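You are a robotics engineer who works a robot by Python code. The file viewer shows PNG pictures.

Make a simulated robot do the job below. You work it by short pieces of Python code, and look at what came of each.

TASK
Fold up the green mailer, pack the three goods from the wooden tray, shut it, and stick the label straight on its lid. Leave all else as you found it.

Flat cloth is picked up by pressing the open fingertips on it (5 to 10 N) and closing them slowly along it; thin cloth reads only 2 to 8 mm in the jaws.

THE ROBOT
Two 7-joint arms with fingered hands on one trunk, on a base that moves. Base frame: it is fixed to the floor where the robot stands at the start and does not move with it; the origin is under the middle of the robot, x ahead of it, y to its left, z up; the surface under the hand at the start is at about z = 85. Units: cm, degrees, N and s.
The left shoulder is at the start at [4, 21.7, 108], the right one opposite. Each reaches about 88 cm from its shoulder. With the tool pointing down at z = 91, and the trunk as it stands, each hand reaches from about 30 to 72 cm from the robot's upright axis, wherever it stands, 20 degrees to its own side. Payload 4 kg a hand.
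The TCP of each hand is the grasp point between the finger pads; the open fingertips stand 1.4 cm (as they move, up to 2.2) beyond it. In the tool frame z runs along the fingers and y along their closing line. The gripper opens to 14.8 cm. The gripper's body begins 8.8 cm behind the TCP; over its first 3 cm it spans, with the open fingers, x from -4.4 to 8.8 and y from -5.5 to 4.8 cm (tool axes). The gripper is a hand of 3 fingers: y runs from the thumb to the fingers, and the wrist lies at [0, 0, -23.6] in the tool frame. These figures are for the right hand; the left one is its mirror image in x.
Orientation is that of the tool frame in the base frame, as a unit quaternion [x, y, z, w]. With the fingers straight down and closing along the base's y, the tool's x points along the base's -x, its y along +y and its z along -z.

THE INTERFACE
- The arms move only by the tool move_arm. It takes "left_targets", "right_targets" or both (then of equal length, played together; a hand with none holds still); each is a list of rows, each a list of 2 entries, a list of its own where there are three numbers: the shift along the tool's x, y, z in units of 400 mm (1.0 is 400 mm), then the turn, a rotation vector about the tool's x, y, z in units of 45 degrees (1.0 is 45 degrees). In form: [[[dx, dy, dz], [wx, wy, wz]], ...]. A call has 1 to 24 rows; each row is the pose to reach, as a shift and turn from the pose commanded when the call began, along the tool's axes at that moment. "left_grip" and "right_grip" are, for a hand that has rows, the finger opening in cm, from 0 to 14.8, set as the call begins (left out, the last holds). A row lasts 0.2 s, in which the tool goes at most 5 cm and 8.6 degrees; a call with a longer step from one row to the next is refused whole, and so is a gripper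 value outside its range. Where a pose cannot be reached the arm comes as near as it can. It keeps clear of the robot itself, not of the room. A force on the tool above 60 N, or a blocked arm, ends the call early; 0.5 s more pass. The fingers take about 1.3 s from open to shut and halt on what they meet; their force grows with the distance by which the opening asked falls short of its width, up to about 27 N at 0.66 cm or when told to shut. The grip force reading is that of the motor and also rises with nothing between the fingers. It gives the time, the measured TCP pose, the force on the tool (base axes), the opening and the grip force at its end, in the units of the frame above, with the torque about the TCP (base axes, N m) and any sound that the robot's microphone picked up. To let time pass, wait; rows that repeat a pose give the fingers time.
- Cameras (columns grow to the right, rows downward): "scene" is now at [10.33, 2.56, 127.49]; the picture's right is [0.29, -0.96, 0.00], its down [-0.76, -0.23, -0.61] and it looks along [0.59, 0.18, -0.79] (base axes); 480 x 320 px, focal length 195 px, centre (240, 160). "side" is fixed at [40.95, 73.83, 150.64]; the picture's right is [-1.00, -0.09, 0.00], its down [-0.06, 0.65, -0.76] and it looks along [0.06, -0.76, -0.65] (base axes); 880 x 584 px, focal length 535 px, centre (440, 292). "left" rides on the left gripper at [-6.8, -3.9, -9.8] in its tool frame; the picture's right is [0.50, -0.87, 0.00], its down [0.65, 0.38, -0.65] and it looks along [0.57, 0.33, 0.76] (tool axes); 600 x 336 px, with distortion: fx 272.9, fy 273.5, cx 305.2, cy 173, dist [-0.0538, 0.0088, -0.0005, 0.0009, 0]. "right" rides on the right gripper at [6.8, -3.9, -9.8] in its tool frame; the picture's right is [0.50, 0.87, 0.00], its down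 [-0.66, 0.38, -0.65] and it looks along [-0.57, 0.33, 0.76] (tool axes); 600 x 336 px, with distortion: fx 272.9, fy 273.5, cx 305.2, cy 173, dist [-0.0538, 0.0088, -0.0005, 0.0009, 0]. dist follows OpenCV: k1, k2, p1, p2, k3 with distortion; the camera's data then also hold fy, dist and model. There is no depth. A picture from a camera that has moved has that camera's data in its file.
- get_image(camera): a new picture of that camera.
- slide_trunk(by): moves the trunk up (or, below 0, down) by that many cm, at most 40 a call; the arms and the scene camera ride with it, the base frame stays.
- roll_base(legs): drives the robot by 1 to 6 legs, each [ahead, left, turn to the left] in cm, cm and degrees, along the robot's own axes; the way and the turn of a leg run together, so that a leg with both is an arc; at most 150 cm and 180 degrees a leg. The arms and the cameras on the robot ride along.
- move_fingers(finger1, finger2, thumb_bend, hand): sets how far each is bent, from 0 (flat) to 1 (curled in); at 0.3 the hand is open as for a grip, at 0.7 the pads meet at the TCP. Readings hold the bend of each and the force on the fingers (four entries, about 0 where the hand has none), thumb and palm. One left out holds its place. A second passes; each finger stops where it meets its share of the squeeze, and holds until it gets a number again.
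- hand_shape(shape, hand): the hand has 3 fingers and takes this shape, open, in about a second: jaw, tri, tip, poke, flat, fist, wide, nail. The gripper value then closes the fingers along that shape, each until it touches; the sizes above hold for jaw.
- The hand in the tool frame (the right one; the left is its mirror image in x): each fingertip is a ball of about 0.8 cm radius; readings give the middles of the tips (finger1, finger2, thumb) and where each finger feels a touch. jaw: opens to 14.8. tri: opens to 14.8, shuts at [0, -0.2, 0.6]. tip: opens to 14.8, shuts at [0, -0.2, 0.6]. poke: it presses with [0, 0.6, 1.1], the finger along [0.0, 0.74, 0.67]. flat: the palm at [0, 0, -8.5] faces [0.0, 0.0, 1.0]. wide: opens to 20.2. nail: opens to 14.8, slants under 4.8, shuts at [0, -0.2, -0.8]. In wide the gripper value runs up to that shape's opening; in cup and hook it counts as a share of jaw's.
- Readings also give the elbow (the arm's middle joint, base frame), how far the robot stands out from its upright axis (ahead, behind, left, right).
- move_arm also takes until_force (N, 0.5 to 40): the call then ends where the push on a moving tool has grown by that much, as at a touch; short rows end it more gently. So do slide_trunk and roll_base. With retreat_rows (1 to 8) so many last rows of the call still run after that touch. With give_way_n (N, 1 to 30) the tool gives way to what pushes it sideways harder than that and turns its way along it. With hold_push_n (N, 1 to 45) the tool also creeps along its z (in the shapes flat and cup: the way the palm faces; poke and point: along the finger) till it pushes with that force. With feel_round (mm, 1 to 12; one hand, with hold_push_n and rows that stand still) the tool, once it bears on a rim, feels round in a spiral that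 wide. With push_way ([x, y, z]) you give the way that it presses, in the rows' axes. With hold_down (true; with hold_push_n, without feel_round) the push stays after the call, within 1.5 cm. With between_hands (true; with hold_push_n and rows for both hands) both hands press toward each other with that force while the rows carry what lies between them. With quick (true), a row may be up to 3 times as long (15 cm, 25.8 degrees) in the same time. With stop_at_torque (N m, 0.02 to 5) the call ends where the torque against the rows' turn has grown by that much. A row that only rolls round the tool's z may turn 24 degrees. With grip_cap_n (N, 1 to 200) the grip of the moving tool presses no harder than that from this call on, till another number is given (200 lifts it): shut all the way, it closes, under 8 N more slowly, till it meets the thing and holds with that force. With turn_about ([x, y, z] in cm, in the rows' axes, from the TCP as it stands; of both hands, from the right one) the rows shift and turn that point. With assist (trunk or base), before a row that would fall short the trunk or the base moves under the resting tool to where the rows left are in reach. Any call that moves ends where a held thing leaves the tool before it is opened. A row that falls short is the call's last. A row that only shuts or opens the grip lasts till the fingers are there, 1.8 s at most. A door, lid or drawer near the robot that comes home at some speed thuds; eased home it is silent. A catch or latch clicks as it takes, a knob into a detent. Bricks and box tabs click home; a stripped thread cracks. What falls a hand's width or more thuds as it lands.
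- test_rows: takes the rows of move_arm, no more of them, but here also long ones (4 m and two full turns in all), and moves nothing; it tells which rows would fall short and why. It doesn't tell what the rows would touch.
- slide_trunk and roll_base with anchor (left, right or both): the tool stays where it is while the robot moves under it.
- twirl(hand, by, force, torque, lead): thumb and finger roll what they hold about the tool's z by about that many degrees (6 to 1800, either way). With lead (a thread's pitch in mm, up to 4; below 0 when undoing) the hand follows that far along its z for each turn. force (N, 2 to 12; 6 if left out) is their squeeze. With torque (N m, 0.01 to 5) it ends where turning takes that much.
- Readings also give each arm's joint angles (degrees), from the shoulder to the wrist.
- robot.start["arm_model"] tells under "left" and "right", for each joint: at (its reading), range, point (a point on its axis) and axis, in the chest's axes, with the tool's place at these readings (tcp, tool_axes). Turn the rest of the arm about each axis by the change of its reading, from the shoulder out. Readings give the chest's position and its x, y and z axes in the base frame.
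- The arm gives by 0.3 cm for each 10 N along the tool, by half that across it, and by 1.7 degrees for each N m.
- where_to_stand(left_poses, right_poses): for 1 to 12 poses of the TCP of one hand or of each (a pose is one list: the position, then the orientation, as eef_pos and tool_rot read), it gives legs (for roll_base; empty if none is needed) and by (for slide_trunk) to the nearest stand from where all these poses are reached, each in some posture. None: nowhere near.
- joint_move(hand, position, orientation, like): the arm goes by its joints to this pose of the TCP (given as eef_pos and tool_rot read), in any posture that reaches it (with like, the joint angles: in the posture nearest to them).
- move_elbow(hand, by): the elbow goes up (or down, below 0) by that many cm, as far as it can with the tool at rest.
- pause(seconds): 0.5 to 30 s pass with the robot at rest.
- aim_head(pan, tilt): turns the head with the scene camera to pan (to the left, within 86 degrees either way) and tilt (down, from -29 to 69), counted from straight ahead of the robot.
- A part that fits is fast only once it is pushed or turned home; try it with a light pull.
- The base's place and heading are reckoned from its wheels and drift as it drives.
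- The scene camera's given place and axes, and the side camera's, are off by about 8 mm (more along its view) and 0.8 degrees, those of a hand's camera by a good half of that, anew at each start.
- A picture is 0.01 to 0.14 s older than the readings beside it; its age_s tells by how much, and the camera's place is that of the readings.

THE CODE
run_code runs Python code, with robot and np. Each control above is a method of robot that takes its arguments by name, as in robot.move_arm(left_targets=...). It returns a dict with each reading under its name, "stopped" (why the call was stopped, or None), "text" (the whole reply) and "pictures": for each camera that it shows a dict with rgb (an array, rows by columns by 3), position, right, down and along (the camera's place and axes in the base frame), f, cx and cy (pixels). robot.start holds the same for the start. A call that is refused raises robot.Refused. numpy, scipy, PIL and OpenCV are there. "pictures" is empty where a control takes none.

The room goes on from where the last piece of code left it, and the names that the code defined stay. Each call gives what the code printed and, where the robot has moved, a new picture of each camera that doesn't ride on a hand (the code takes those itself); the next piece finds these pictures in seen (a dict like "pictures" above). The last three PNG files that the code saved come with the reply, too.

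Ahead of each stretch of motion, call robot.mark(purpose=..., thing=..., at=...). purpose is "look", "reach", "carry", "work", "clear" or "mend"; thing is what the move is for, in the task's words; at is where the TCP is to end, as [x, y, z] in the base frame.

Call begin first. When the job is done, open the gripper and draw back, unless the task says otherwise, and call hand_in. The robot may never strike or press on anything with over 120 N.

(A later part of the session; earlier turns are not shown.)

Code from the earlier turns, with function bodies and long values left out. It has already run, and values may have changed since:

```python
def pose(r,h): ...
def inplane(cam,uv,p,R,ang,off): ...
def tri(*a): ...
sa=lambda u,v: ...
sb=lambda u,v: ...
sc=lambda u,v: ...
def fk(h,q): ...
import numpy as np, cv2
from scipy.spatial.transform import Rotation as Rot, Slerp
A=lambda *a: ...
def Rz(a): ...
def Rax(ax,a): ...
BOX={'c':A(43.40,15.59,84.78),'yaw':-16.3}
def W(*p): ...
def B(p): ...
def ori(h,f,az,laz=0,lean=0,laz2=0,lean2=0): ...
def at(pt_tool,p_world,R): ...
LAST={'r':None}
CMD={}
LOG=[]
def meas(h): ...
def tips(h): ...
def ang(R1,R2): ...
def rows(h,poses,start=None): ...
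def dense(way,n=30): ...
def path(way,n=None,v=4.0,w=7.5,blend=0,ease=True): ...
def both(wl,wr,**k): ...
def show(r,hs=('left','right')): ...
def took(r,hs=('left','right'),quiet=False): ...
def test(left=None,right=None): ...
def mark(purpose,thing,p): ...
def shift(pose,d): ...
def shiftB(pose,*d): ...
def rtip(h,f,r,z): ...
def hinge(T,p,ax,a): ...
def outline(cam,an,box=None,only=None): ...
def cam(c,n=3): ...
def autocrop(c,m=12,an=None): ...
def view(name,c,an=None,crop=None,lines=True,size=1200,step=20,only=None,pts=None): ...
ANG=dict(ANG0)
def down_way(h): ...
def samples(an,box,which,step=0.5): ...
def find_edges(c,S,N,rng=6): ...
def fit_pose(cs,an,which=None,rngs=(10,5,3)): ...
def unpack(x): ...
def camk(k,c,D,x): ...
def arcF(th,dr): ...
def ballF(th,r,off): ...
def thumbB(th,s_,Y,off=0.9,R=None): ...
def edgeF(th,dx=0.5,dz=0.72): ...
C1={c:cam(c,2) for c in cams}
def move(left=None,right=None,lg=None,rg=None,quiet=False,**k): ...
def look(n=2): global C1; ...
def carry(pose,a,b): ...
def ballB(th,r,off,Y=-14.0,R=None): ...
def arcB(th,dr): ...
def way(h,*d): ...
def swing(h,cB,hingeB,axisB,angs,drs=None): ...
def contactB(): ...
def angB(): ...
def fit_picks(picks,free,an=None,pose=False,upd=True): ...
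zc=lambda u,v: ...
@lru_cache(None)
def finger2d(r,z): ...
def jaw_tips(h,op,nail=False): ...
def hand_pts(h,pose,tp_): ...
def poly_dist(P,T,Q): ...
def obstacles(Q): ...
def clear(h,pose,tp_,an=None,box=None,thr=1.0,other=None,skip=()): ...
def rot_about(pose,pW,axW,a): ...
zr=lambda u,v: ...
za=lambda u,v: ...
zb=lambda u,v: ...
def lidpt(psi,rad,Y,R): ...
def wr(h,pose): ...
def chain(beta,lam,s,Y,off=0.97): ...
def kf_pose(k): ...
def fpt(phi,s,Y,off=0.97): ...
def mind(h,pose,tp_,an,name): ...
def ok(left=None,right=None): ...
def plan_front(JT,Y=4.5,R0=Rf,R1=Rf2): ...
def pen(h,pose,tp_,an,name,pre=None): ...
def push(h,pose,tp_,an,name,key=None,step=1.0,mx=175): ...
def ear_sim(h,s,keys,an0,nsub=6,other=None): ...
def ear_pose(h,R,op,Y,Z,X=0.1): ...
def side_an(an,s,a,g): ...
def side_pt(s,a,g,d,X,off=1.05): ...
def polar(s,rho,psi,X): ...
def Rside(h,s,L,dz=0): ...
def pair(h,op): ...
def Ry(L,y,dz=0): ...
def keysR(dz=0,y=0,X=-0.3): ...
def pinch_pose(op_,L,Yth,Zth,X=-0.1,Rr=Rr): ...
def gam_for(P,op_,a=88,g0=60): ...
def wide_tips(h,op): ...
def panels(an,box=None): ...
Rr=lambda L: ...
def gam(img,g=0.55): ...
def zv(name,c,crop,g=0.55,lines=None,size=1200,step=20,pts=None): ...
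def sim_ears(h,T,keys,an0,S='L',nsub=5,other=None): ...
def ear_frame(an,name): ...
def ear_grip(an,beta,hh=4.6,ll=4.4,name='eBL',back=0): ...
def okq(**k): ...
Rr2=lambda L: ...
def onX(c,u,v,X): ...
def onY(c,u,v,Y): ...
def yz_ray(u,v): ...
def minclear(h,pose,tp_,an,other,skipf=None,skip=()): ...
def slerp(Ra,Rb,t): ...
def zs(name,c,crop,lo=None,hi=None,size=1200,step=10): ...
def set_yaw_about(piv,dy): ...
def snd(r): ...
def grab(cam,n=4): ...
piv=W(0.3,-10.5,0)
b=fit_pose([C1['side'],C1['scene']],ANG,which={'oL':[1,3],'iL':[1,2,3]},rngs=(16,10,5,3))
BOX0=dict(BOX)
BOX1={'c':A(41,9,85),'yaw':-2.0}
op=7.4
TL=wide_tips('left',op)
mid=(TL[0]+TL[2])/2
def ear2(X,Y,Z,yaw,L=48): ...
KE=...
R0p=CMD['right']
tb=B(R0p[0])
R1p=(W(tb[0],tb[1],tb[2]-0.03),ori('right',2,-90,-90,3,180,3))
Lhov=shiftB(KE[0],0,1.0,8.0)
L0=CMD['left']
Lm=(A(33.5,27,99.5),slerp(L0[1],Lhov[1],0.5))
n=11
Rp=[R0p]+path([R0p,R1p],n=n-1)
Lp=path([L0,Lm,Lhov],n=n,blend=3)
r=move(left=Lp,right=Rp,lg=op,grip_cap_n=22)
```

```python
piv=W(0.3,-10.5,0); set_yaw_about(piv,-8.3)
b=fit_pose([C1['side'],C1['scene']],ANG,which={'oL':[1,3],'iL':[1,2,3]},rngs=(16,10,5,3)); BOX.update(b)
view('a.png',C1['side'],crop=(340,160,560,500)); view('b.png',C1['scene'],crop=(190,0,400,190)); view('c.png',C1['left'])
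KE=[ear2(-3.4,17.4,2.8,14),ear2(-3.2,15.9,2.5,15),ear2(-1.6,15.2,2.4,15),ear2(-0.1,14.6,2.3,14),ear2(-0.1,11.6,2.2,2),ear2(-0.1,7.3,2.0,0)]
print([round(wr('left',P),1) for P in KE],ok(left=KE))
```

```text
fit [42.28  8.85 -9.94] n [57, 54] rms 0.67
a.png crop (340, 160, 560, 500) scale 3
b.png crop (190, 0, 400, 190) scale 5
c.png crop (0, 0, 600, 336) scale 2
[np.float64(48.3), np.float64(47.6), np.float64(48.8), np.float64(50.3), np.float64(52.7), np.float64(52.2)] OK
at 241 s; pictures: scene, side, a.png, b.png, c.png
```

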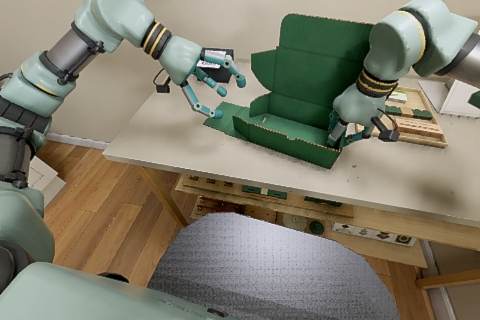

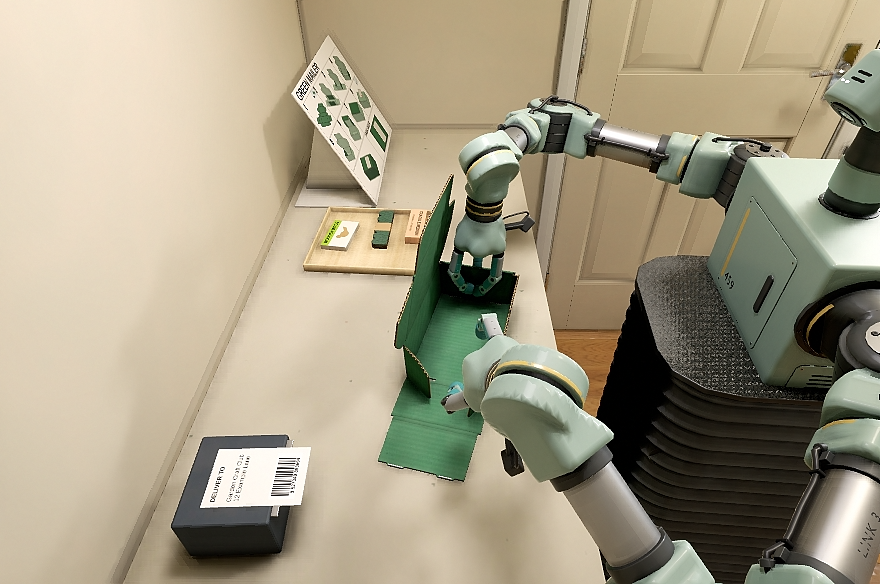

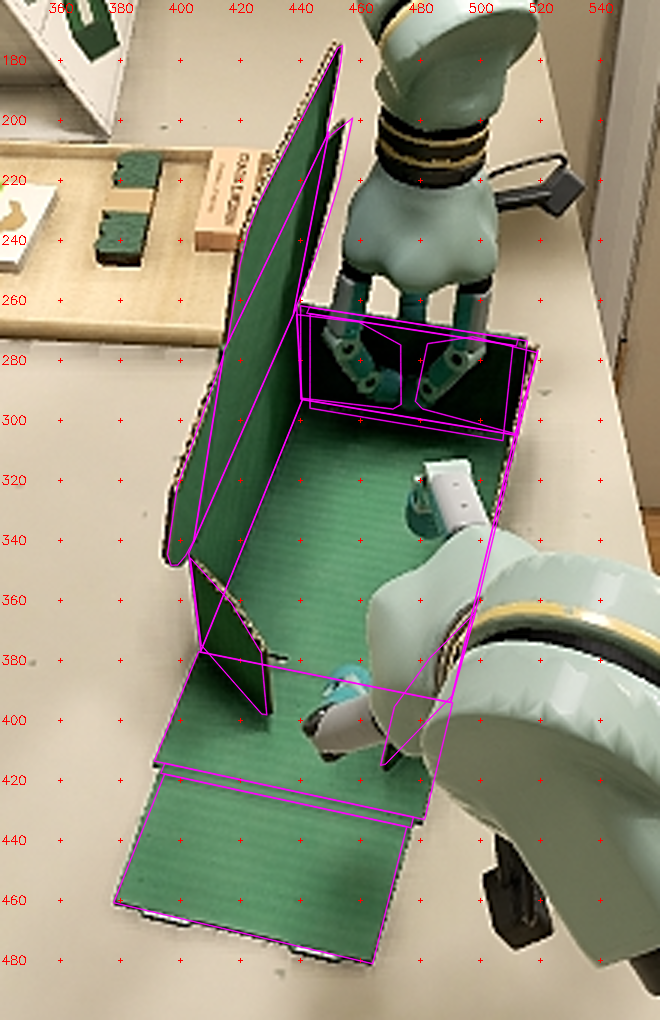

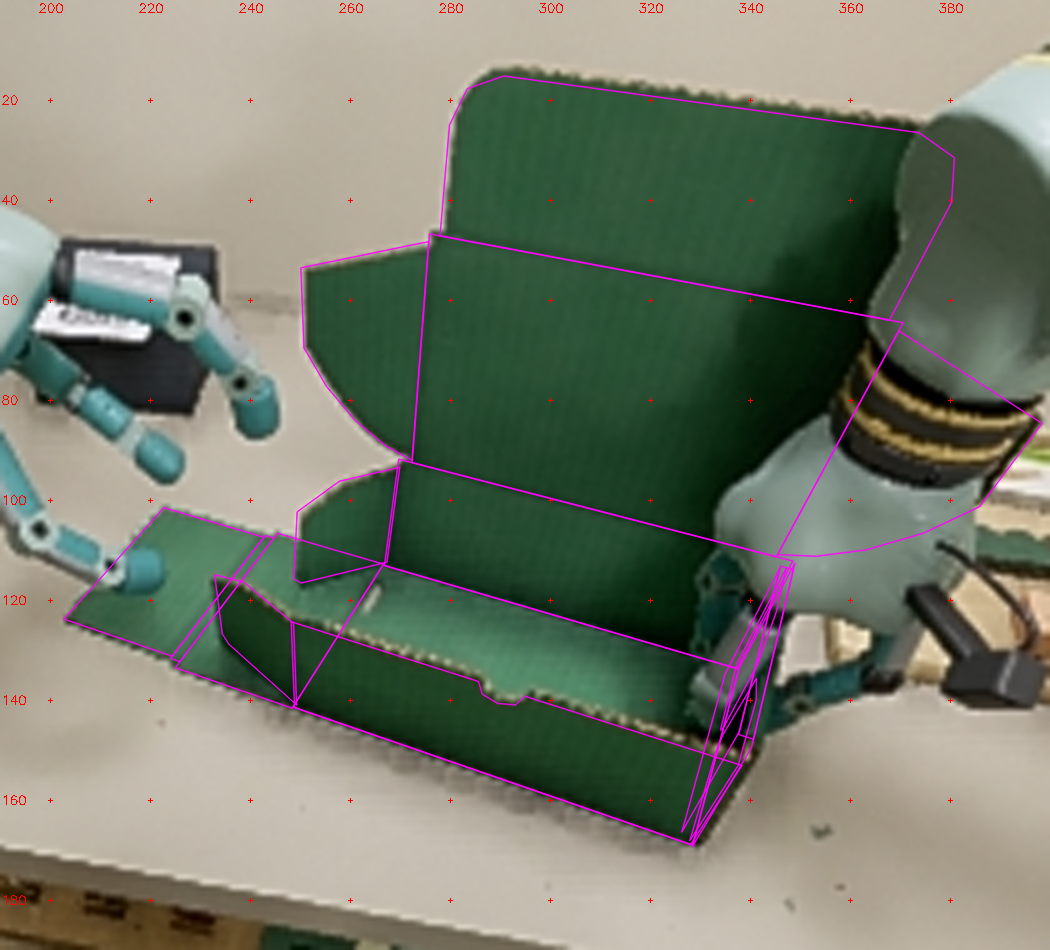

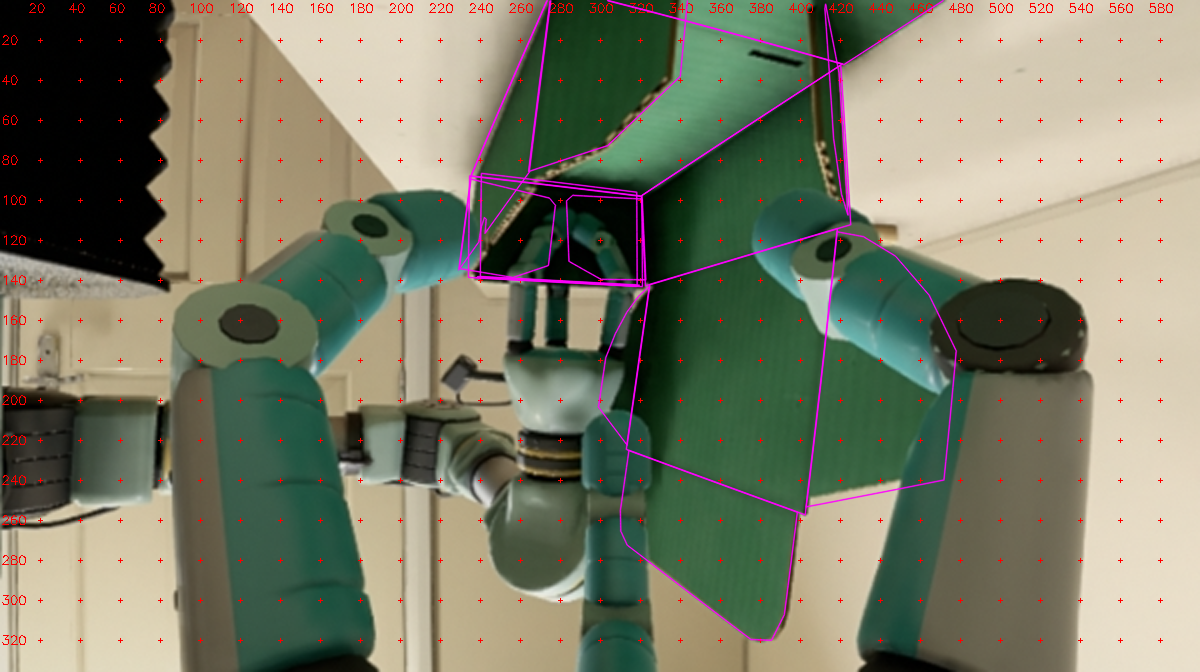

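```python
L0=CMD['left']
Lp=path([L0,shiftB(KE[0],0,0.6,3.0),KE[0],KE[1],KE[2],KE[3]],v=1.8,w=5,blend=0.7)
for P in Lp[:7]: print(B(P[0]).round(1),clear('left',P,TL,ANG,thr=1.0))
PRd=shiftB(CMD['right'],0,0,-0.8)
Rp=path([CMD['right'],PRd],n=3)+[PRd]*(len(Lp)-3)
mark('work','green mailer: left ears',KE[3][0])
r=move(left=Lp,right=Rp); snd(r)
if not r['stopped']: CMD['right']=PRd
ANG.update(eFL=58)
look(2)
view('a.png',C1['side'],crop=(340,160,560,500)); view('b.png',C1['scene'],crop=(190,40,400,190)); view('c.png',C1['left'])
```

```text
[-6.3 16.9 11.9] 
[-5.2 16.9 10.6] 
[-4.2 17.   9.2] 
[-3.2 16.9  7.9] 
[-3.1 16.6  6.2] 
[-3.1 15.9  4.8] 
[-2.3 14.6  4.5] f0_tip/eFL 0.0 f0_dist/eFL 0.5
t 243.3 stopped: None
  left tcpB [ 0.13 13.6   4.67] F_B [-1.42  0.56  0.3 ] open 7.49 gf 0.1 ff [1.6, 0.0, 0.0, 0.1, 0.1, 0.0] q [68.4, 44.2, -55.6, 91.4, -97.6, 87.8, 48.9]
     tipsB [[-4.17, 13.71, 2.46], [0.96, 10.34, 7.6], [3.69, 15.58, 2.65]]
  right tcpB [ 0.2  -9.86  3.55] F_B [-2.47 -0.94 11.9 ] open 1.53 gf 21.7 ff [26.7, 0.0, 0.1, 0.0, 25.3, 0.0] q [92.6, 28.6, -82.3, 100.4, -127.2, 116.1, 124.9]
     tipsB [[-0.03, -9.47, 3.17], [0.94, -9.33, 3.33], [0.47, -11.29, 3.06]]
  + left_touch : [[-3.7, 2.63, 1.3], None, None]
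  + right_touch : [[0.13, 0.04, 0.38], None, [-0.08, -1.06, 0.37]]
  + left joints allow a turn about the tool's z of : [220.0, -120.0]
  + right joints allow a turn about the tool's z of : [70.0, -300.0]
   left err [-0.03  0.03  0.3 ] 0.3 elbow [20.85, 54.35, 97.27]
   right err [0.07 0.06 0.54] 0.3 elbow [27.79, -27.47, 107.84]
['t: 243.3']
a.png crop (340, 160, 560, 500) scale 3
b.png crop (190, 40, 400, 190) scale 5
c.png crop (0, 0, 600, 336) scale 2
at 243 s; pictures: scene, side, a.png, b.png, c.png
```

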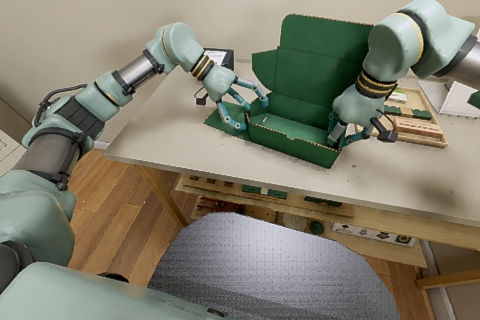

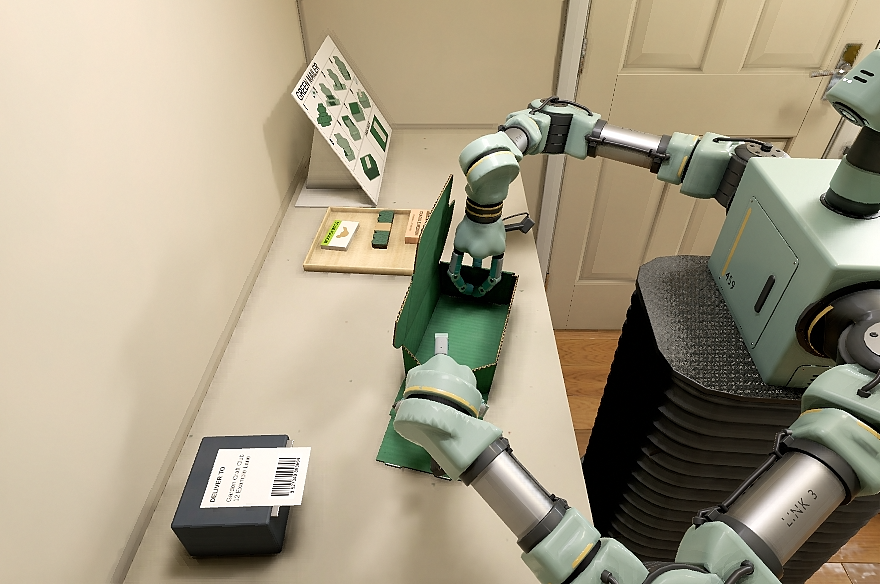

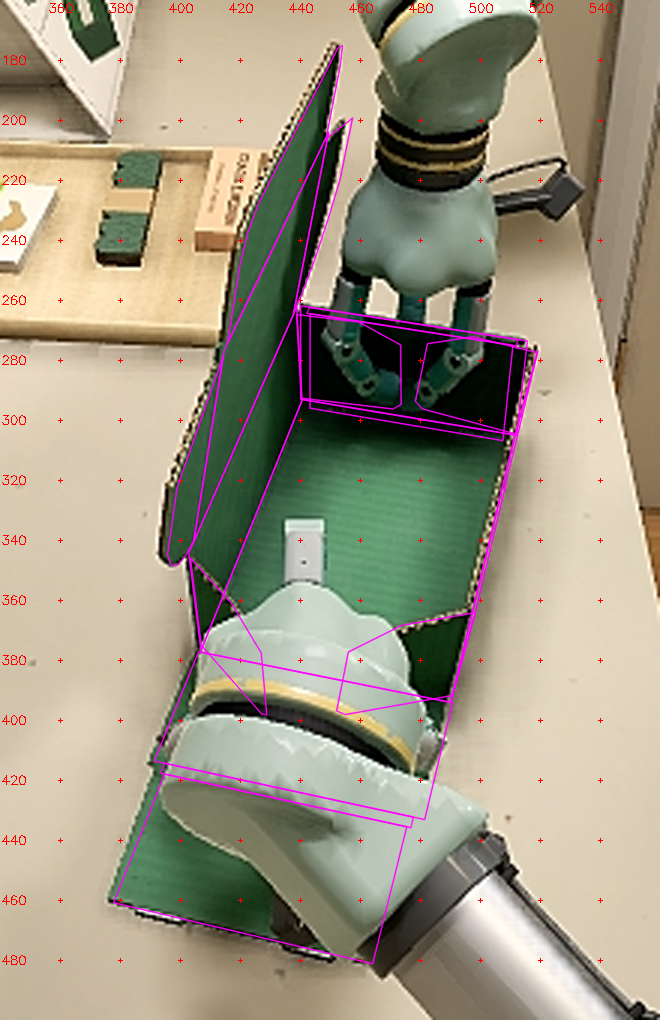

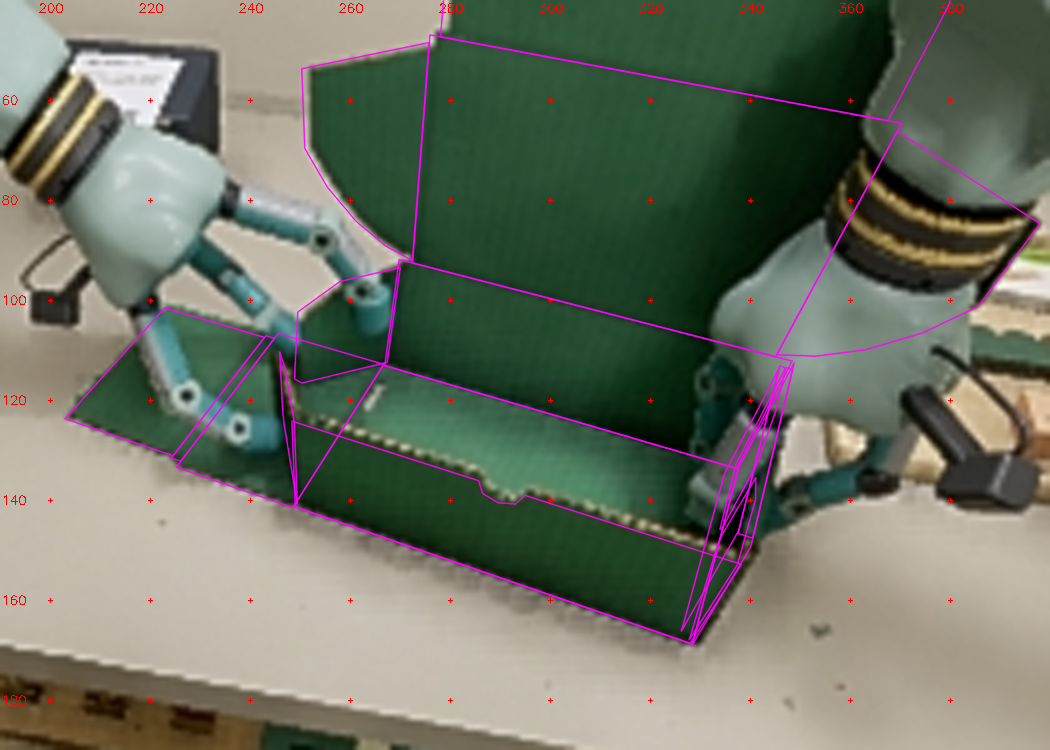

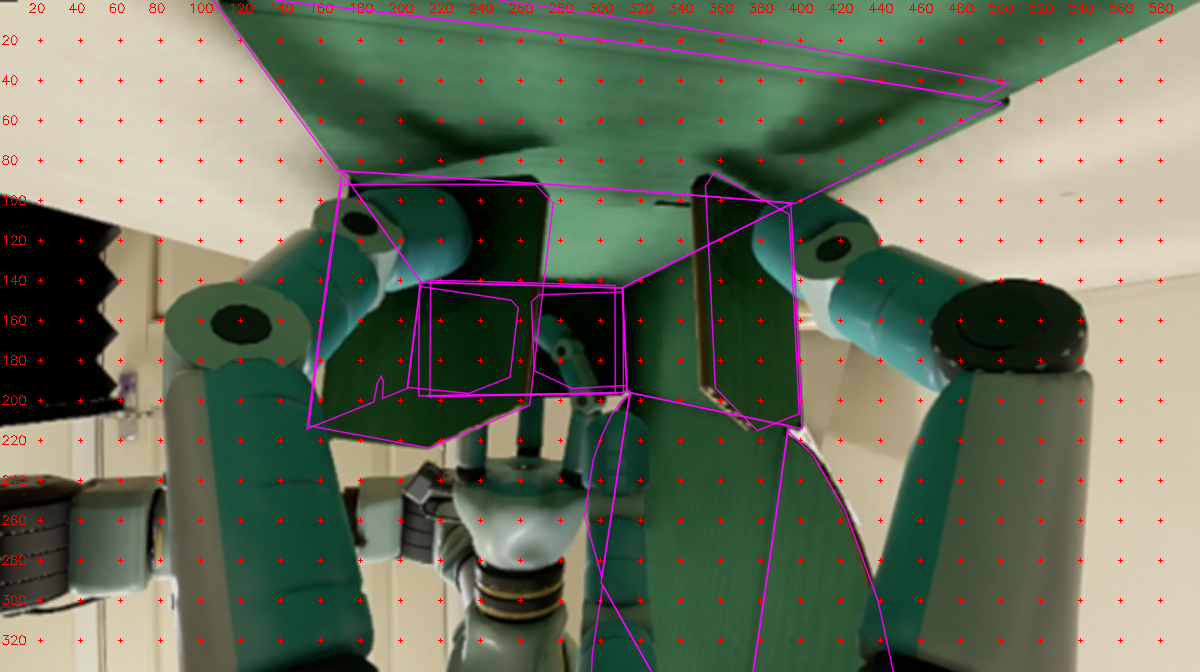

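```python
KE[4]=ear2(0.0,11.6,2.1,2); KE[5]=ear2(0.0,7.25,1.8,0)
Lp=path([CMD['left'],KE[4],KE[5]],v=1.1,w=4,blend=0.6)
PRd2=shiftB(CMD['right'],0,0,-0.35)
mark('work','green mailer: left ears',KE[5][0])
r=move(left=Lp,right=[PRd2]*len(Lp)); snd(r)
if not r['stopped']: CMD['right']=PRd2
ANG.update(eFL=150,eBL=150)
look(1)
view('b.png',C1['scene'],crop=(190,40,400,190)); view('c.png',C1['left'])
```

```text
t 245.5 stopped: None
  left tcpB [-0.12  6.05  4.21] F_B [0.91 1.17 0.4 ] open 7.35 gf 0.0 ff [1.8, 0.0, 0.0, 0.0, 0.7, 0.1] q [72.2, 34.0, -60.7, 85.8, -96.5, 92.9, 39.1]
     tipsB [[-3.98, 7.11, 2.26], [-0.12, 2.67, 7.12], [3.68, 7.06, 2.17]]
  right tcpB [ 0.11 -9.87  3.54] F_B [-2.52 -1.86 17.4 ] open 1.6 gf 22.0 ff [0.0, 0.0, 0.0, 0.1, 23.4, 0.0] q [92.5, 28.7, -82.3, 100.6, -127.4, 116.0, 125.1]
     tipsB [[-0.15, -9.36, 3.11], [0.86, -9.41, 3.6], [0.38, -11.29, 3.05]]
  + left_touch : [[-5.4, 3.75, -0.87], None, [0.43, -4.83, 1.38]]
  + right_touch : [None, None, [-0.1, -0.91, 0.39]]
  + left joints allow a turn about the tool's z of : [210.0, -130.0]
  + right joints allow a turn about the tool's z of : [70.0, -300.0]
   left err [-0.12 -0.14  0.34] 0.4 elbow [25.02, 49.07, 97.68]
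   right err [-0.02  0.05  0.88] 0.4 elbow [27.79, -27.47, 107.84]
['t: 245.5']
b.png crop (190, 40, 400, 190) scale 5
c.png crop (0, 0, 600, 336) scale 2
at 246 s; pictures: scene, side, b.png, c.png
```

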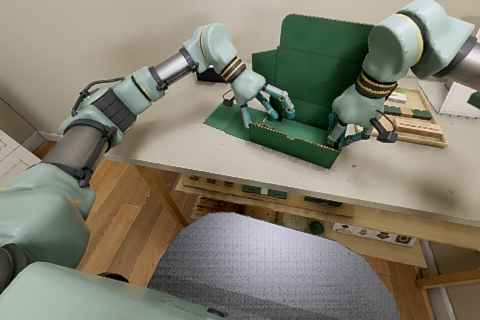

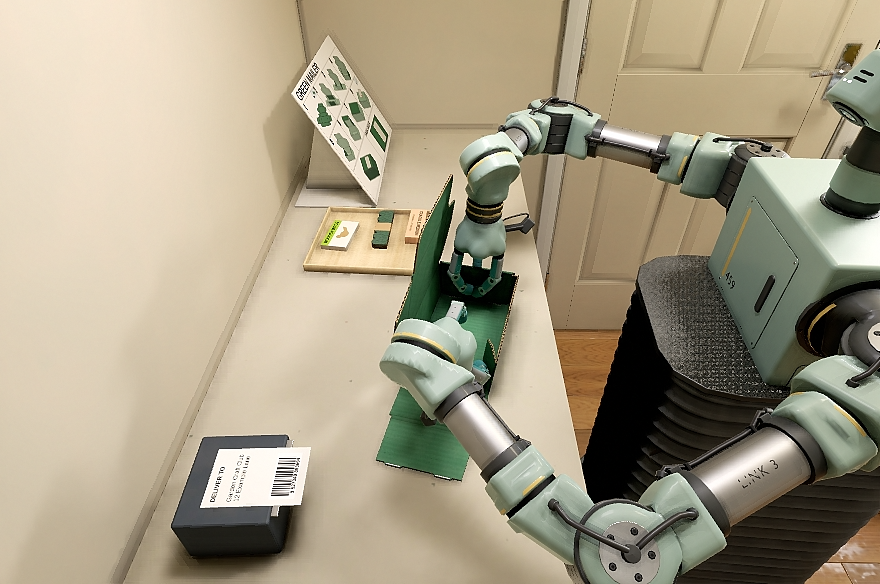

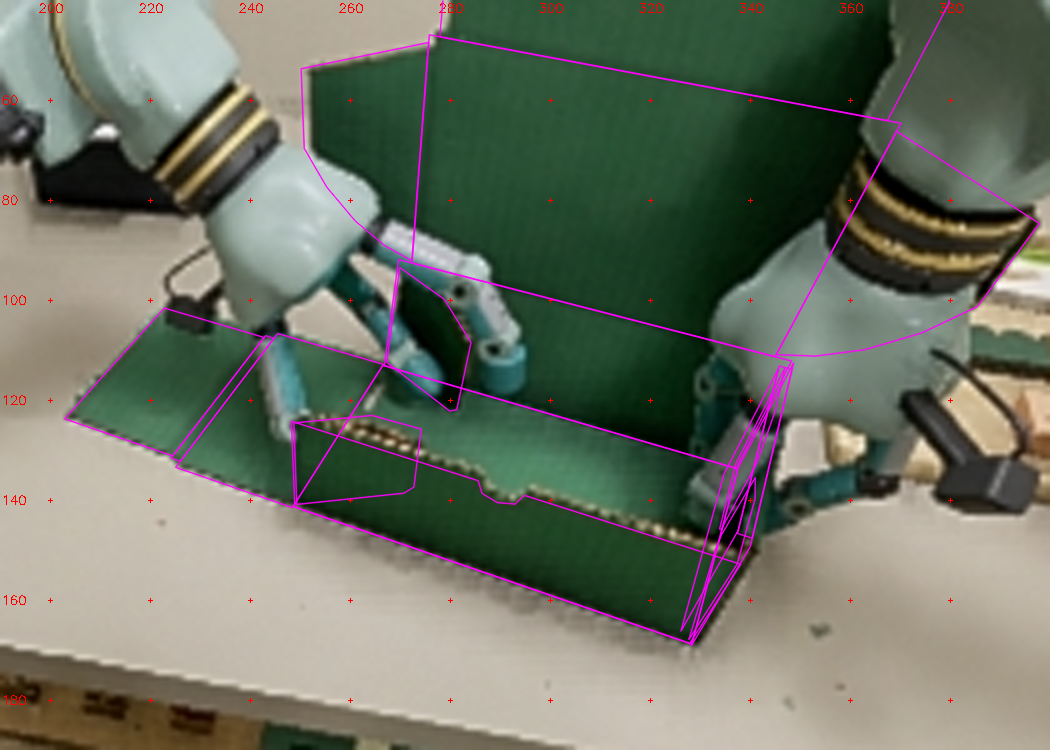

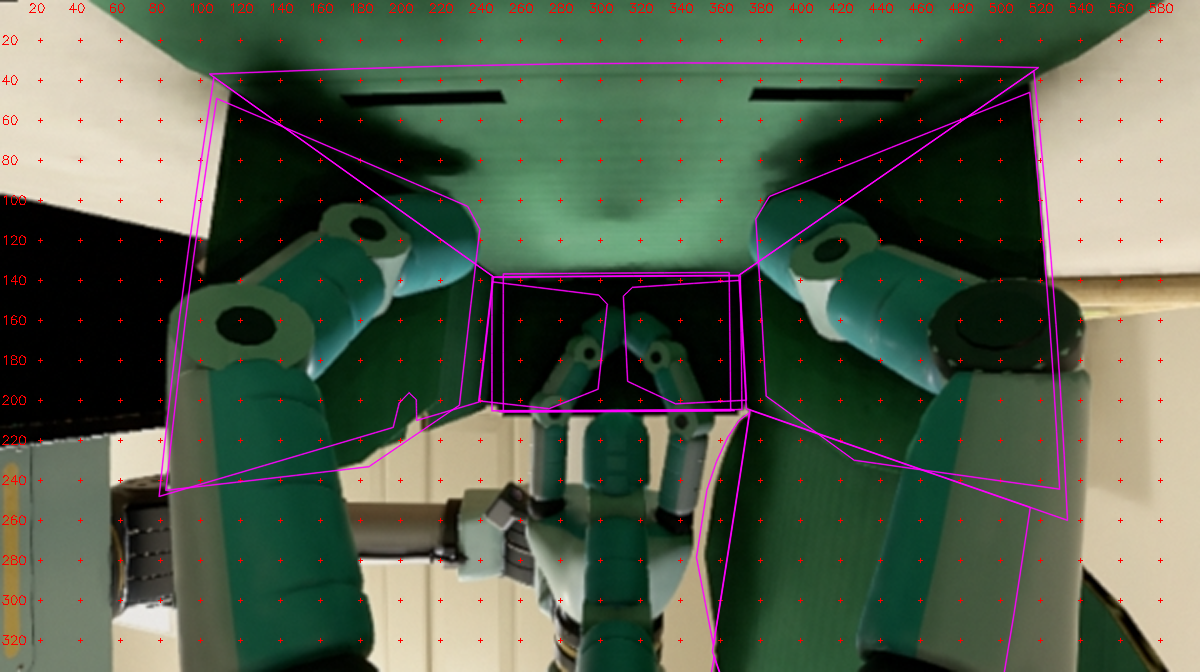

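```python
bx=dict(BOX); BOX.update({'c':A(37.28,16.42,85),'yaw':-25.9})
prev=None
for l in LOG:
    if 110<l['t']<198:
        p=np.array(l['right_eef_pos']); R=Rot.from_quat(l['right_tool_rot']).as_matrix()
        if prev is not None and np.linalg.norm(p-prev)<0.15: continue
        prev=p
        tp=B(p+np.array(l['right_fingertips'])@R.T); z=R[:,2]@Rz(BOX['yaw'])
        print(l['t'],l['right_shape'],'op',l['right_opening'],'L',round(np.degrees(np.arctan2(z[1],-z[2]))),'th',tp[2].round(1),'pair',((tp[0]+tp[1])/2).round(1),'ff',[l['right_finger forces'][i] for i in (0,1,4)],'F',(np.array(l['right_ft_force'])@Rz(BOX['yaw'])).round(1),'| left',B(l['left_eef_pos']).round(1),l['left_ft_force'][2],(l['stopped'] or '')[:50])
BOX.update(bx)
```

```text
112.5 jaw op 5.61 L 5 th [1.4 3.3 6.4] pair [-2.6  6.8  5.6] ff [4.0, 0.1, 0.0] F [-0.9 -0.8  3.1] | left [-4.4 25.   1.9] 29.2 
117.3 jaw op 5.61 L 5 th [1.9 3.3 5.8] pair [-2.1  6.9  5. ] ff [12.1, 0.0, 0.0] F [-4.7  0.1 10.9] | left [-4.4 25.1  1.9] 29.1 
120.2 jaw op 5.56 L 5 th [2.  3.3 5.4] pair [-2.   6.9  4.7] ff [18.4, 0.0, 0.0] F [-5.4 -0.8 18.4] | left [-4.4 25.1  1.9] 27.4 
122.9 jaw op 5.58 L 2 th [-4.6  0.5 10.2] pair [-8.6  4.   9.3] ff [0.0, 0.0, 0.0] F [0.  0.4 0.5] | left [-4.4 25.2  1.9] 28.5 
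126.0 jaw op 14.59 L 50 th [  8.6 -17.7   3.5] pair [ -2.4 -15.    8.2] ff [0.1, 0.1, 0.0] F [ 0.4  0.6 -0.3] | left [-4.4 25.1  1.9] 28.3 
128.2 wide op 20.2 L 50 th [ 11.1 -15.    2.7] pair [ -3.8 -11.3   8.8] ff [0.0, 0.1, 0.1] F [0.4 0.3 0. ] | left [-4.4 25.1  2. ] 28.1 
131.2 wide op 12.67 L 50 th [  8.1 -10.1   0.9] pair [-3.3 -9.5  3.6] ff [2.2, 0.0, 4.2] F [ 1.1 -5.3  2.8] | left [-4.5 25.   2.1] 30.0 
133.0 wide op 6.8 L 50 th [  4.8 -13.    3.6] pair [ -1.4 -13.4   4.5] ff [1.2, 0.1, 1.6] F [ 0.5 -0.3  0. ] | left [-4.4 24.8  2. ] 28.8 
136.8 fingers op 4.2 L 50 th [ 3.7 -9.   2. ] pair [-1.  -8.   3.5] ff [0.7, 0.1, 1.4] F [-1.  -2.4 -0.8] | left [-4.4 24.8  2. ] 29.0 
138.6 wide op 6.18 L 50 th [ 2.9 -6.1  2.3] pair [-2.5 -5.   4. ] ff [0.7, 0.0, 0.8] F [ 0.5 -1.9  0. ] | left [-4.4 24.8  2. ] 28.7 
140.6 wide op 6.4 L 50 th [  4.1 -16.3   2.7] pair [ -1.2 -15.    5. ] ff [0.1, 0.0, 0.0] F [0.3 1.2 0.1] | left [-4.2 24.9  2. ] 29.2 
142.3 wide op 6.4 L 50 th [  3.3 -18.8   2.5] pair [ -1.4 -16.9   5.5] ff [0.0, 0.0, 0.0] F [-0.1  0.  -0.9] | left [-4.4 24.2  2.9] 0.4 
145.0 wide op 4.54 L 50 th [ -0.3 -26.7   2.5] pair [ -1.6 -24.1   5.8] ff [0.1, 0.0, 0.0] F [0.1 1.1 0.3] | left [-2.1  8.3  3.3] -0.5 
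149.3 wide op 4.54 L 48 th [ -2.  -24.8  -1.3] pair [ -3.1 -22.2   2.1] ff [0.1, 0.0, 0.0] F [-0.1  1.1 -0.2] | left [-2.   8.3  1.9] 19.3 
152.2 wide op 4.46 L 51 th [ -1.3 -17.   11.3] pair [ -1.8 -14.3  14.7] ff [0.0, 0.0, 0.9] F [-0.8 -0.5 -0.6] | left [-2.   8.3  1.9] 19.2 
154.4 wide op 4.43 L 62 th [-1.1 -7.2 12.7] pair [-1.7 -5.2 16.6] ff [0.0, 0.1, 2.2] F [-1.2 -2.4  0.3] | left [-2.   8.3  1.9] 19.8 
156.7 wide op 4.42 L 41 th [-0.  -9.8  9.9] pair [-0.9 -6.6 12.9] ff [0.1, 1.7, 0.0] F [-0.8 -1.6  1.4] | left [-2.   8.4  1.8] 18.4 
158.7 wide op 8.55 L 25 th [  0.6 -10.9   5.9] pair [-1.  -4.2  9.1] ff [2.7, 0.1, 0.3] F [ 0.2 -1.3  2.7] | left [-2.   8.3  1.8] 21.0 
160.8 wide op 6.65 L 9 th [  0.6 -10.9   5.7] pair [-0.6 -4.7  7. ] ff [16.5, 5.9, 3.1] F [-0.8 -0.5 26.5] | left [-2.   8.3  1.8] 20.7 
162.4 wide op 7.11 L 27 th [  0.5 -10.8   6.1] pair [-0.9 -5.3  9.1] ff [0.6, 0.1, 3.1] F [ 0.1 -3.  -0.9] | left [-2.   8.3  1.8] 20.3 
164.9 fingers op 8.11 L 28 th [  0.9 -11.6   5.4] pair [-1.  -4.7  9.2] ff [0.3, 0.0, 1.0] F [-0.3 -0.3 -0.7] | left [-2.1  8.3  1.8] 20.1 stopped in row 2 (right hand): the held thing left
168.7 fingers op 7.41 L 28 th [  0.9 -11.1   5.6] pair [-0.3 -4.5  9.5] ff [0.1, 0.6, 0.4] F [-0.5 -1.3  0.3] | left [-3.1 17.3  6.9] -0.2 
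174.2 wide op 10.33 L 27 th [  0.5 -11.9   5.4] pair [-1.5 -4.   9.5] ff [0.6, 0.7, 4.9] F [ 2.1 -4.2 -0.1] | left [-2.3 11.   6.7] 0.2 stopped in row 7 (left hand): the force on the too
187.5 wide op 10.39 L 34 th [  0.3 -11.6   4.8] pair [-0.9 -4.2  9.9] ff [0.1, 1.7, 3.5] F [-0.6 -1.6  2.7] | left [-2.1 12.6  5.1] -1.1 
191.2 wide op 10.36 L 34 th [  0.4 -11.7   1.6] pair [-0.7 -4.4  6.6] ff [0.9, 0.2, 1.4] F [-0.3 -2.3  3. ] | left [-2.1 12.5  5.1] -0.2 
195.6 wide op 6.55 L 22 th [  0.4 -11.7   3.1] pair [-0.2 -6.   5.5] ff [3.0, 3.5, 5.6] F [0.9 0.3 2.5] | left [-1.9 12.3  3.4] 11.8
at 246 s; pictures: none, as the robot has not moved
```

```python
h='left'; s=1
opS=4.4; TS=wide_tips('left',opS)
def thumb_pose(p,L,op_=None,dz=0): return at(wide_tips('left',opS if op_ is None else op_)[2],p,Rside('left',1,L,dz))
Pedge=thumb_pose(W(0,29.3,1.35),50)
L0=CMD['left']; Lb=ear2(0,14.2,2.3,0)
Lm=(W(0,22.5,8.2),slerp(L0[1],Pedge[1],0.6)); Lm2=shiftB(Pedge,0,0.2,2.2)
Lp1=path([L0,Lb],v=1.8,n=4)
Lp2=path([Lb,shiftB(Lb,0,2.0,1.5),Lm,Lm2,Pedge],v=2.8,w=8,blend=1.2)
anr=dict(ANG,eFL=84,eBL=84)
for i,P in enumerate(Lp2): print(i,B(P[0]).round(1),round(wr('left',P),1),clear('left',P,wide_tips('left',max(opS,7.4-2*i)),dict(anr,roll=min(5.5,i*0.8)),thr=1.2))
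print(ok(left=Lp1+Lp2))
print(panels(dict(anr,roll=5))['iL'][0][:,2]-85)
```

```text
0 [ 0.  14.3  5.3] 54.5 f1_tip/eFL 1.1
1 [ 0.  16.4  6.3] 55.3 
2 [ 0.  18.   6.8] 56.0 
3 [-0.  19.6  7.3] 56.7 
4 [-0.  21.1  7.8] 57.5 
5 [-0.  22.8  8.1] 58.2 
6 [ 0.  24.6  7.5] 59.1 f2_tip/iL 0.6 f2_dist/iL 0.6
7 [-0.  26.4  6.8] 60.0 f2_tip/iL 1.0
8 [ 0.  27.9  5.5] 60.8 
9 [ 0.  27.8  4. ] 60.8 f1_tip/iL 0.2 f0_tip/iL 0.2 f2_dist/table 0.3 f2_tip/table 0.5 f2_mid/table 0.6 f1_dist/iL 0.6 f0_dist/iL 0.6
OK
[2.79 2.79 3.44 3.44]
at 246 s; pictures: scene, side
```

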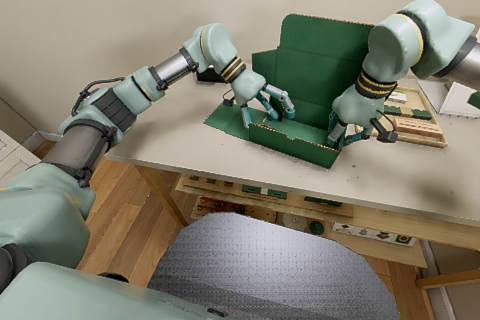

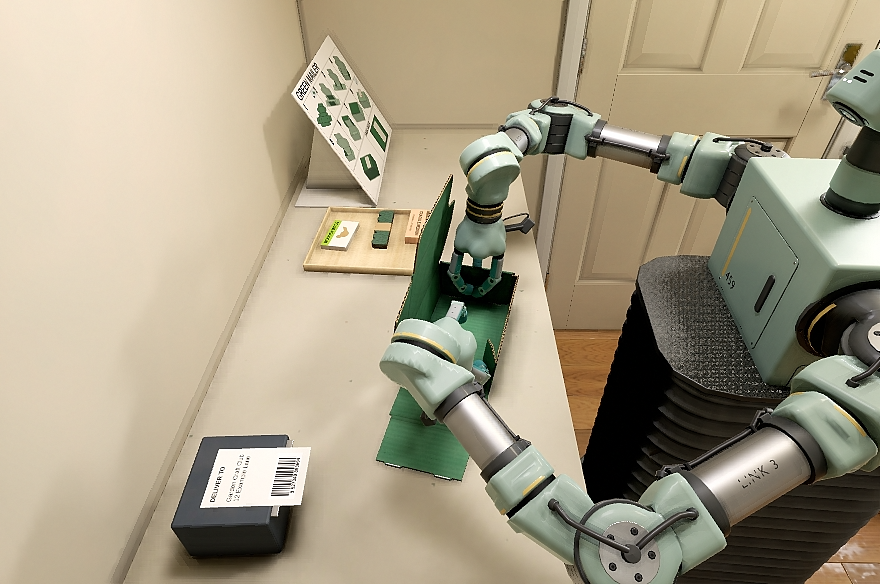

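```python
Lp=path([L0,Lb,shiftB(Lb,0,2.0,1.5),Lm,Lm2,Pedge],v=2.6,w=8,blend=1.0)
n=len(Lp); print(n)
axX=Rz(BOX['yaw'])@A(1,0,0); pv=W(0,-11.0,0)
PR0=CMD['right']; mR=meas('right')
def rolled(a,extra): 
    m=rot_about(mR,pv,axX,a); return shiftB((PR0[0]+m[0]-mR[0],Rax(axX,a)@PR0[1]),0,-extra,-0.2*a/6)
PRroll=rolled(6,0.12)
Rp=[PR0]*(n-4)+[rolled(6*k/4,0.12*k/4) for k in (1,2,3,4)]
mark('reach','green mailer: left side panel',Pedge[0])
r=move(left=Lp,right=Rp,lg=opS); snd(r)
if not r['stopped']: CMD['right']=PRroll
ANG.update(eFL=84,eBL=84,roll=3)
look(2)
view('a.png',C1['side'],crop=(340,160,560,500)); view('b.png',C1['scene'],crop=(170,40,400,190)); view('c.png',C1['left'])
```

```text
13
t 247.0 stopped: stopped in row 5 (left hand): the held thing left the tool; the commanded pose is now the measured one
  left tcpB [ 0.11 12.82  4.84] F_B [-0.36  0.34  0.5 ] open 4.13 gf 0.0 ff [0.0, 0.0, 0.1, 0.1, 0.1, 0.1] q [74.2, 39.6, -61.6, 80.3, -93.3, 98.7, 28.5]
     tipsB [[-2.36, 13.45, 3.4], [0.15, 10.29, 6.64], [2.66, 13.34, 3.38]]
  right tcpB [ 0.28 -9.96  3.6 ] F_B [-1.13  1.22  4.4 ] open 1.59 gf 21.7 ff [0.0, 0.0, 0.1, 0.1, 20.3, 0.1] q [92.8, 28.7, -82.4, 100.7, -127.3, 116.2, 125.1]
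     tipsB [[0.02, -9.45, 3.17], [1.0, -9.46, 3.5], [0.55, -11.38, 3.11]]
  + right_touch : [None, None, [-0.16, -1.03, 0.37]]
  + left joints allow a turn about the tool's z of : [200.0, -140.0]
  + right joints allow a turn about the tool's z of : [70.0, -300.0]
  + stopped in row 5 (left hand) : the held thing left the tool; the commanded pose is now the measured one
   left err [  0.11 -15.01   0.81] 59.9 elbow [23.42, 51.79, 99.4]
   right err [0.16 0.46 1.04] 6.2 elbow [27.45, -27.57, 108.13]
['t: 247.0', 'stopped in row 5 (left hand): the held thing left the tool; the commanded pose is now the measured one']
a.png crop (340, 160, 560, 500) scale 3
b.png crop (170, 40, 400, 190) scale 5
c.png crop (0, 0, 600, 336) scale 2
at 247 s; pictures: scene, side, a.png, b.png, c.png
```

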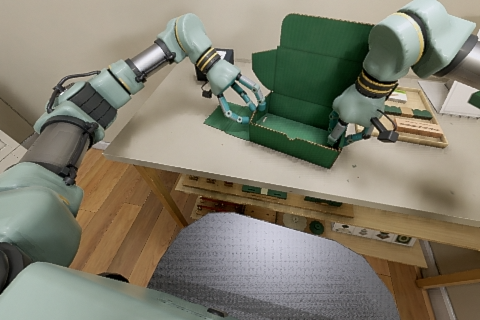

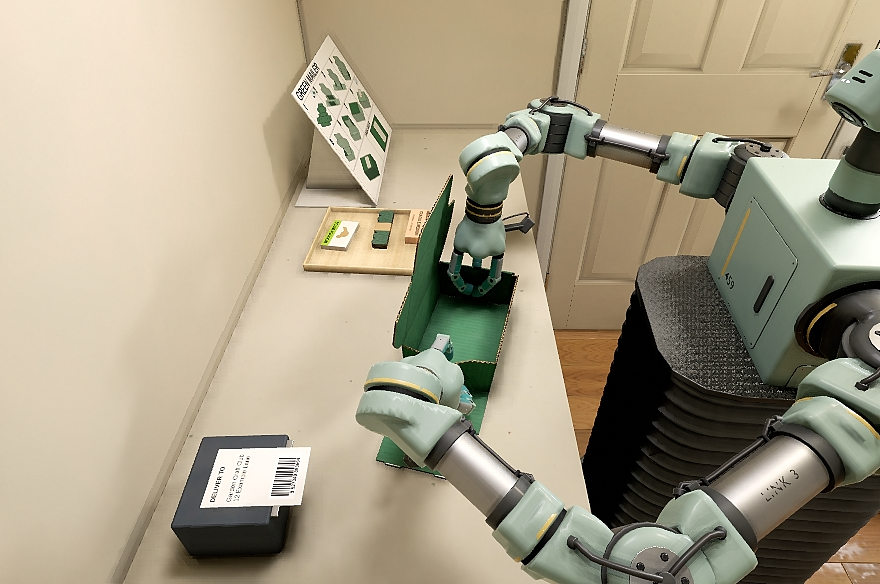

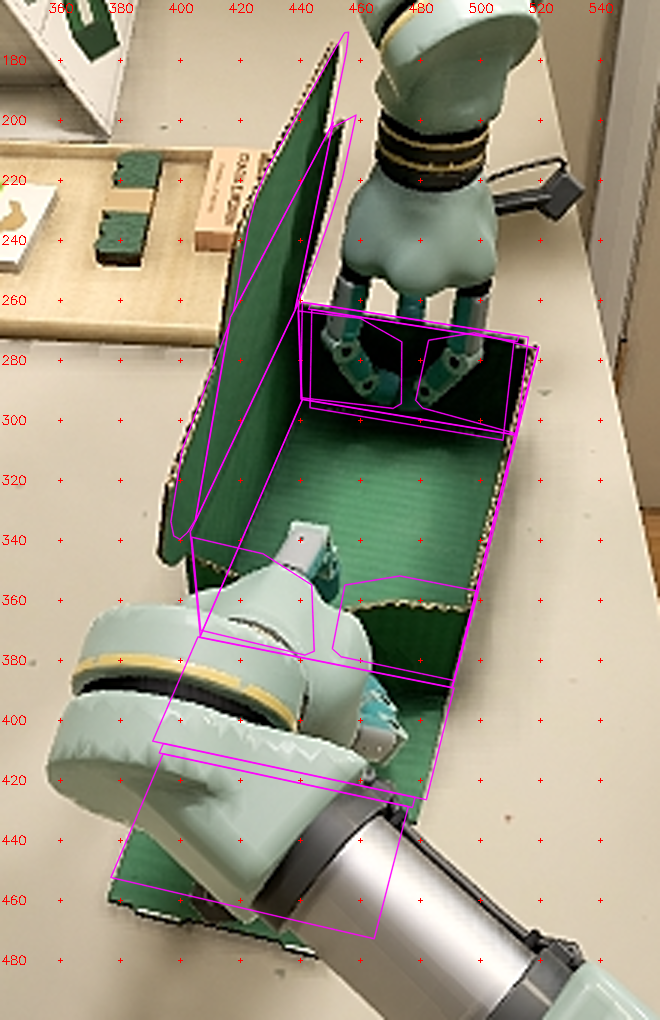

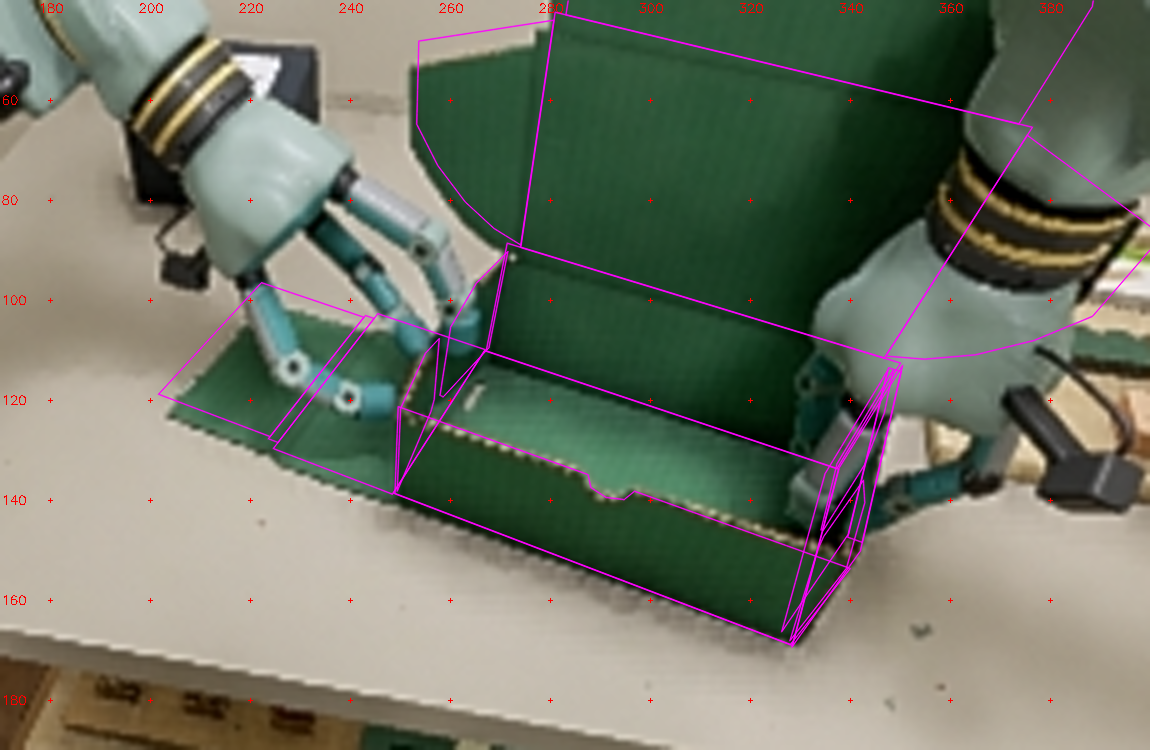

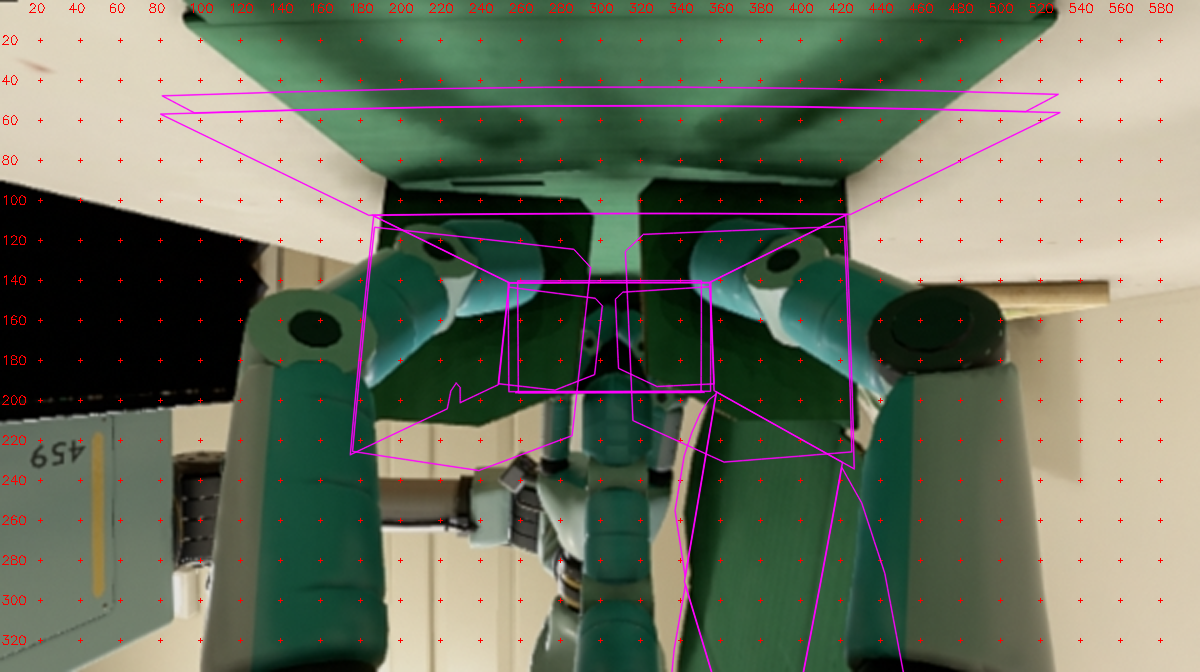

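```python
ANG.update(roll=0,eFL=81,eBL=77)
b=fit_pose([C1['side'],C1['scene']],ANG,which={'oL':[1,3],'iL':[1,2,3]}); 
if abs(b['yaw']-BOX['yaw'])<2: BOX.update(b)
Pedge=thumb_pose(W(0,29.3,1.35),50); L0=CMD['left']
Lm=(W(0,22.5,8.2),slerp(L0[1],Pedge[1],0.6)); Lm2=shiftB(Pedge,0,0.2,2.2)
Lp=path([L0,shiftB(L0,0,2.6,1.3),Lm,Lm2,Pedge],v=2.8,w=8,blend=1.0); n=len(Lp)
axX=Rz(BOX['yaw'])@A(1,0,0); pv=W(0,-11.0,0)
mR=meas('right'); PR0=shiftB(mR,0,0,-0.8)
PRroll=rolled(6,0.12)
Rp=[PR0]*(n-4)+[rolled(6*k/4,0.12*k/4) for k in (1,2,3,4)]
mark('reach','green mailer: left side panel',Pedge[0])
r=move(left=Lp,right=Rp,lg=4.6); snd(r)
if not r['stopped']: CMD['right']=PRroll
ANG.update(roll=3)
look(2)
view('a.png',C1['side'],crop=(340,160,560,500)); view('b.png',C1['scene'],crop=(170,40,400,190)); view('c.png',C1['left'])
```

```text
fit [ 42.52   8.79 -10.2 ] n [26, 51] rms 0.27
t 250.5 stopped: None
  left tcpB [-0.   27.51  3.89] F_B [0.48 1.3  0.6 ] open 4.65 gf 0.0 ff [0.0, 0.0, 0.0, 0.0, 0.1, 0.0] q [80.0, 44.2, -69.9, 53.6, -93.0, 117.8, 52.6]
     tipsB [[-2.62, 26.0, 4.62], [2.72, 26.02, 4.7], [-0.01, 29.02, 1.11]]
  right tcpB [  0.03 -10.19   3.49] F_B [-0.99  1.55 17.3 ] open 1.59 gf 21.9 ff [0.0, 0.1, 0.0, 0.1, 21.9, 0.0] q [89.2, 32.6, -78.0, 103.8, -126.5, 111.7, 126.2]
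     tipsB [[-0.2, -9.53, 3.14], [0.76, -9.58, 3.35], [0.29, -11.48, 2.97]]
  + right_touch : [None, None, [-0.11, -0.93, 0.44]]
  + left joints allow a turn about the tool's z of : [220.0, -120.0]
  + right joints allow a turn about the tool's z of : [70.0, -310.0]
   left err [-0.   -0.32 -0.14] 0.5 elbow [22.21, 54.32, 102.31]
   right err [-0.05  0.25  0.8 ] 0.9 elbow [26.79, -29.71, 106.19]
['t: 250.5']
a.png crop (340, 160, 560, 500) scale 3
b.png crop (170, 40, 400, 190) scale 5
c.png crop (0, 0, 600, 336) scale 2
at 251 s; pictures: scene, side, a.png, b.png, c.png
```

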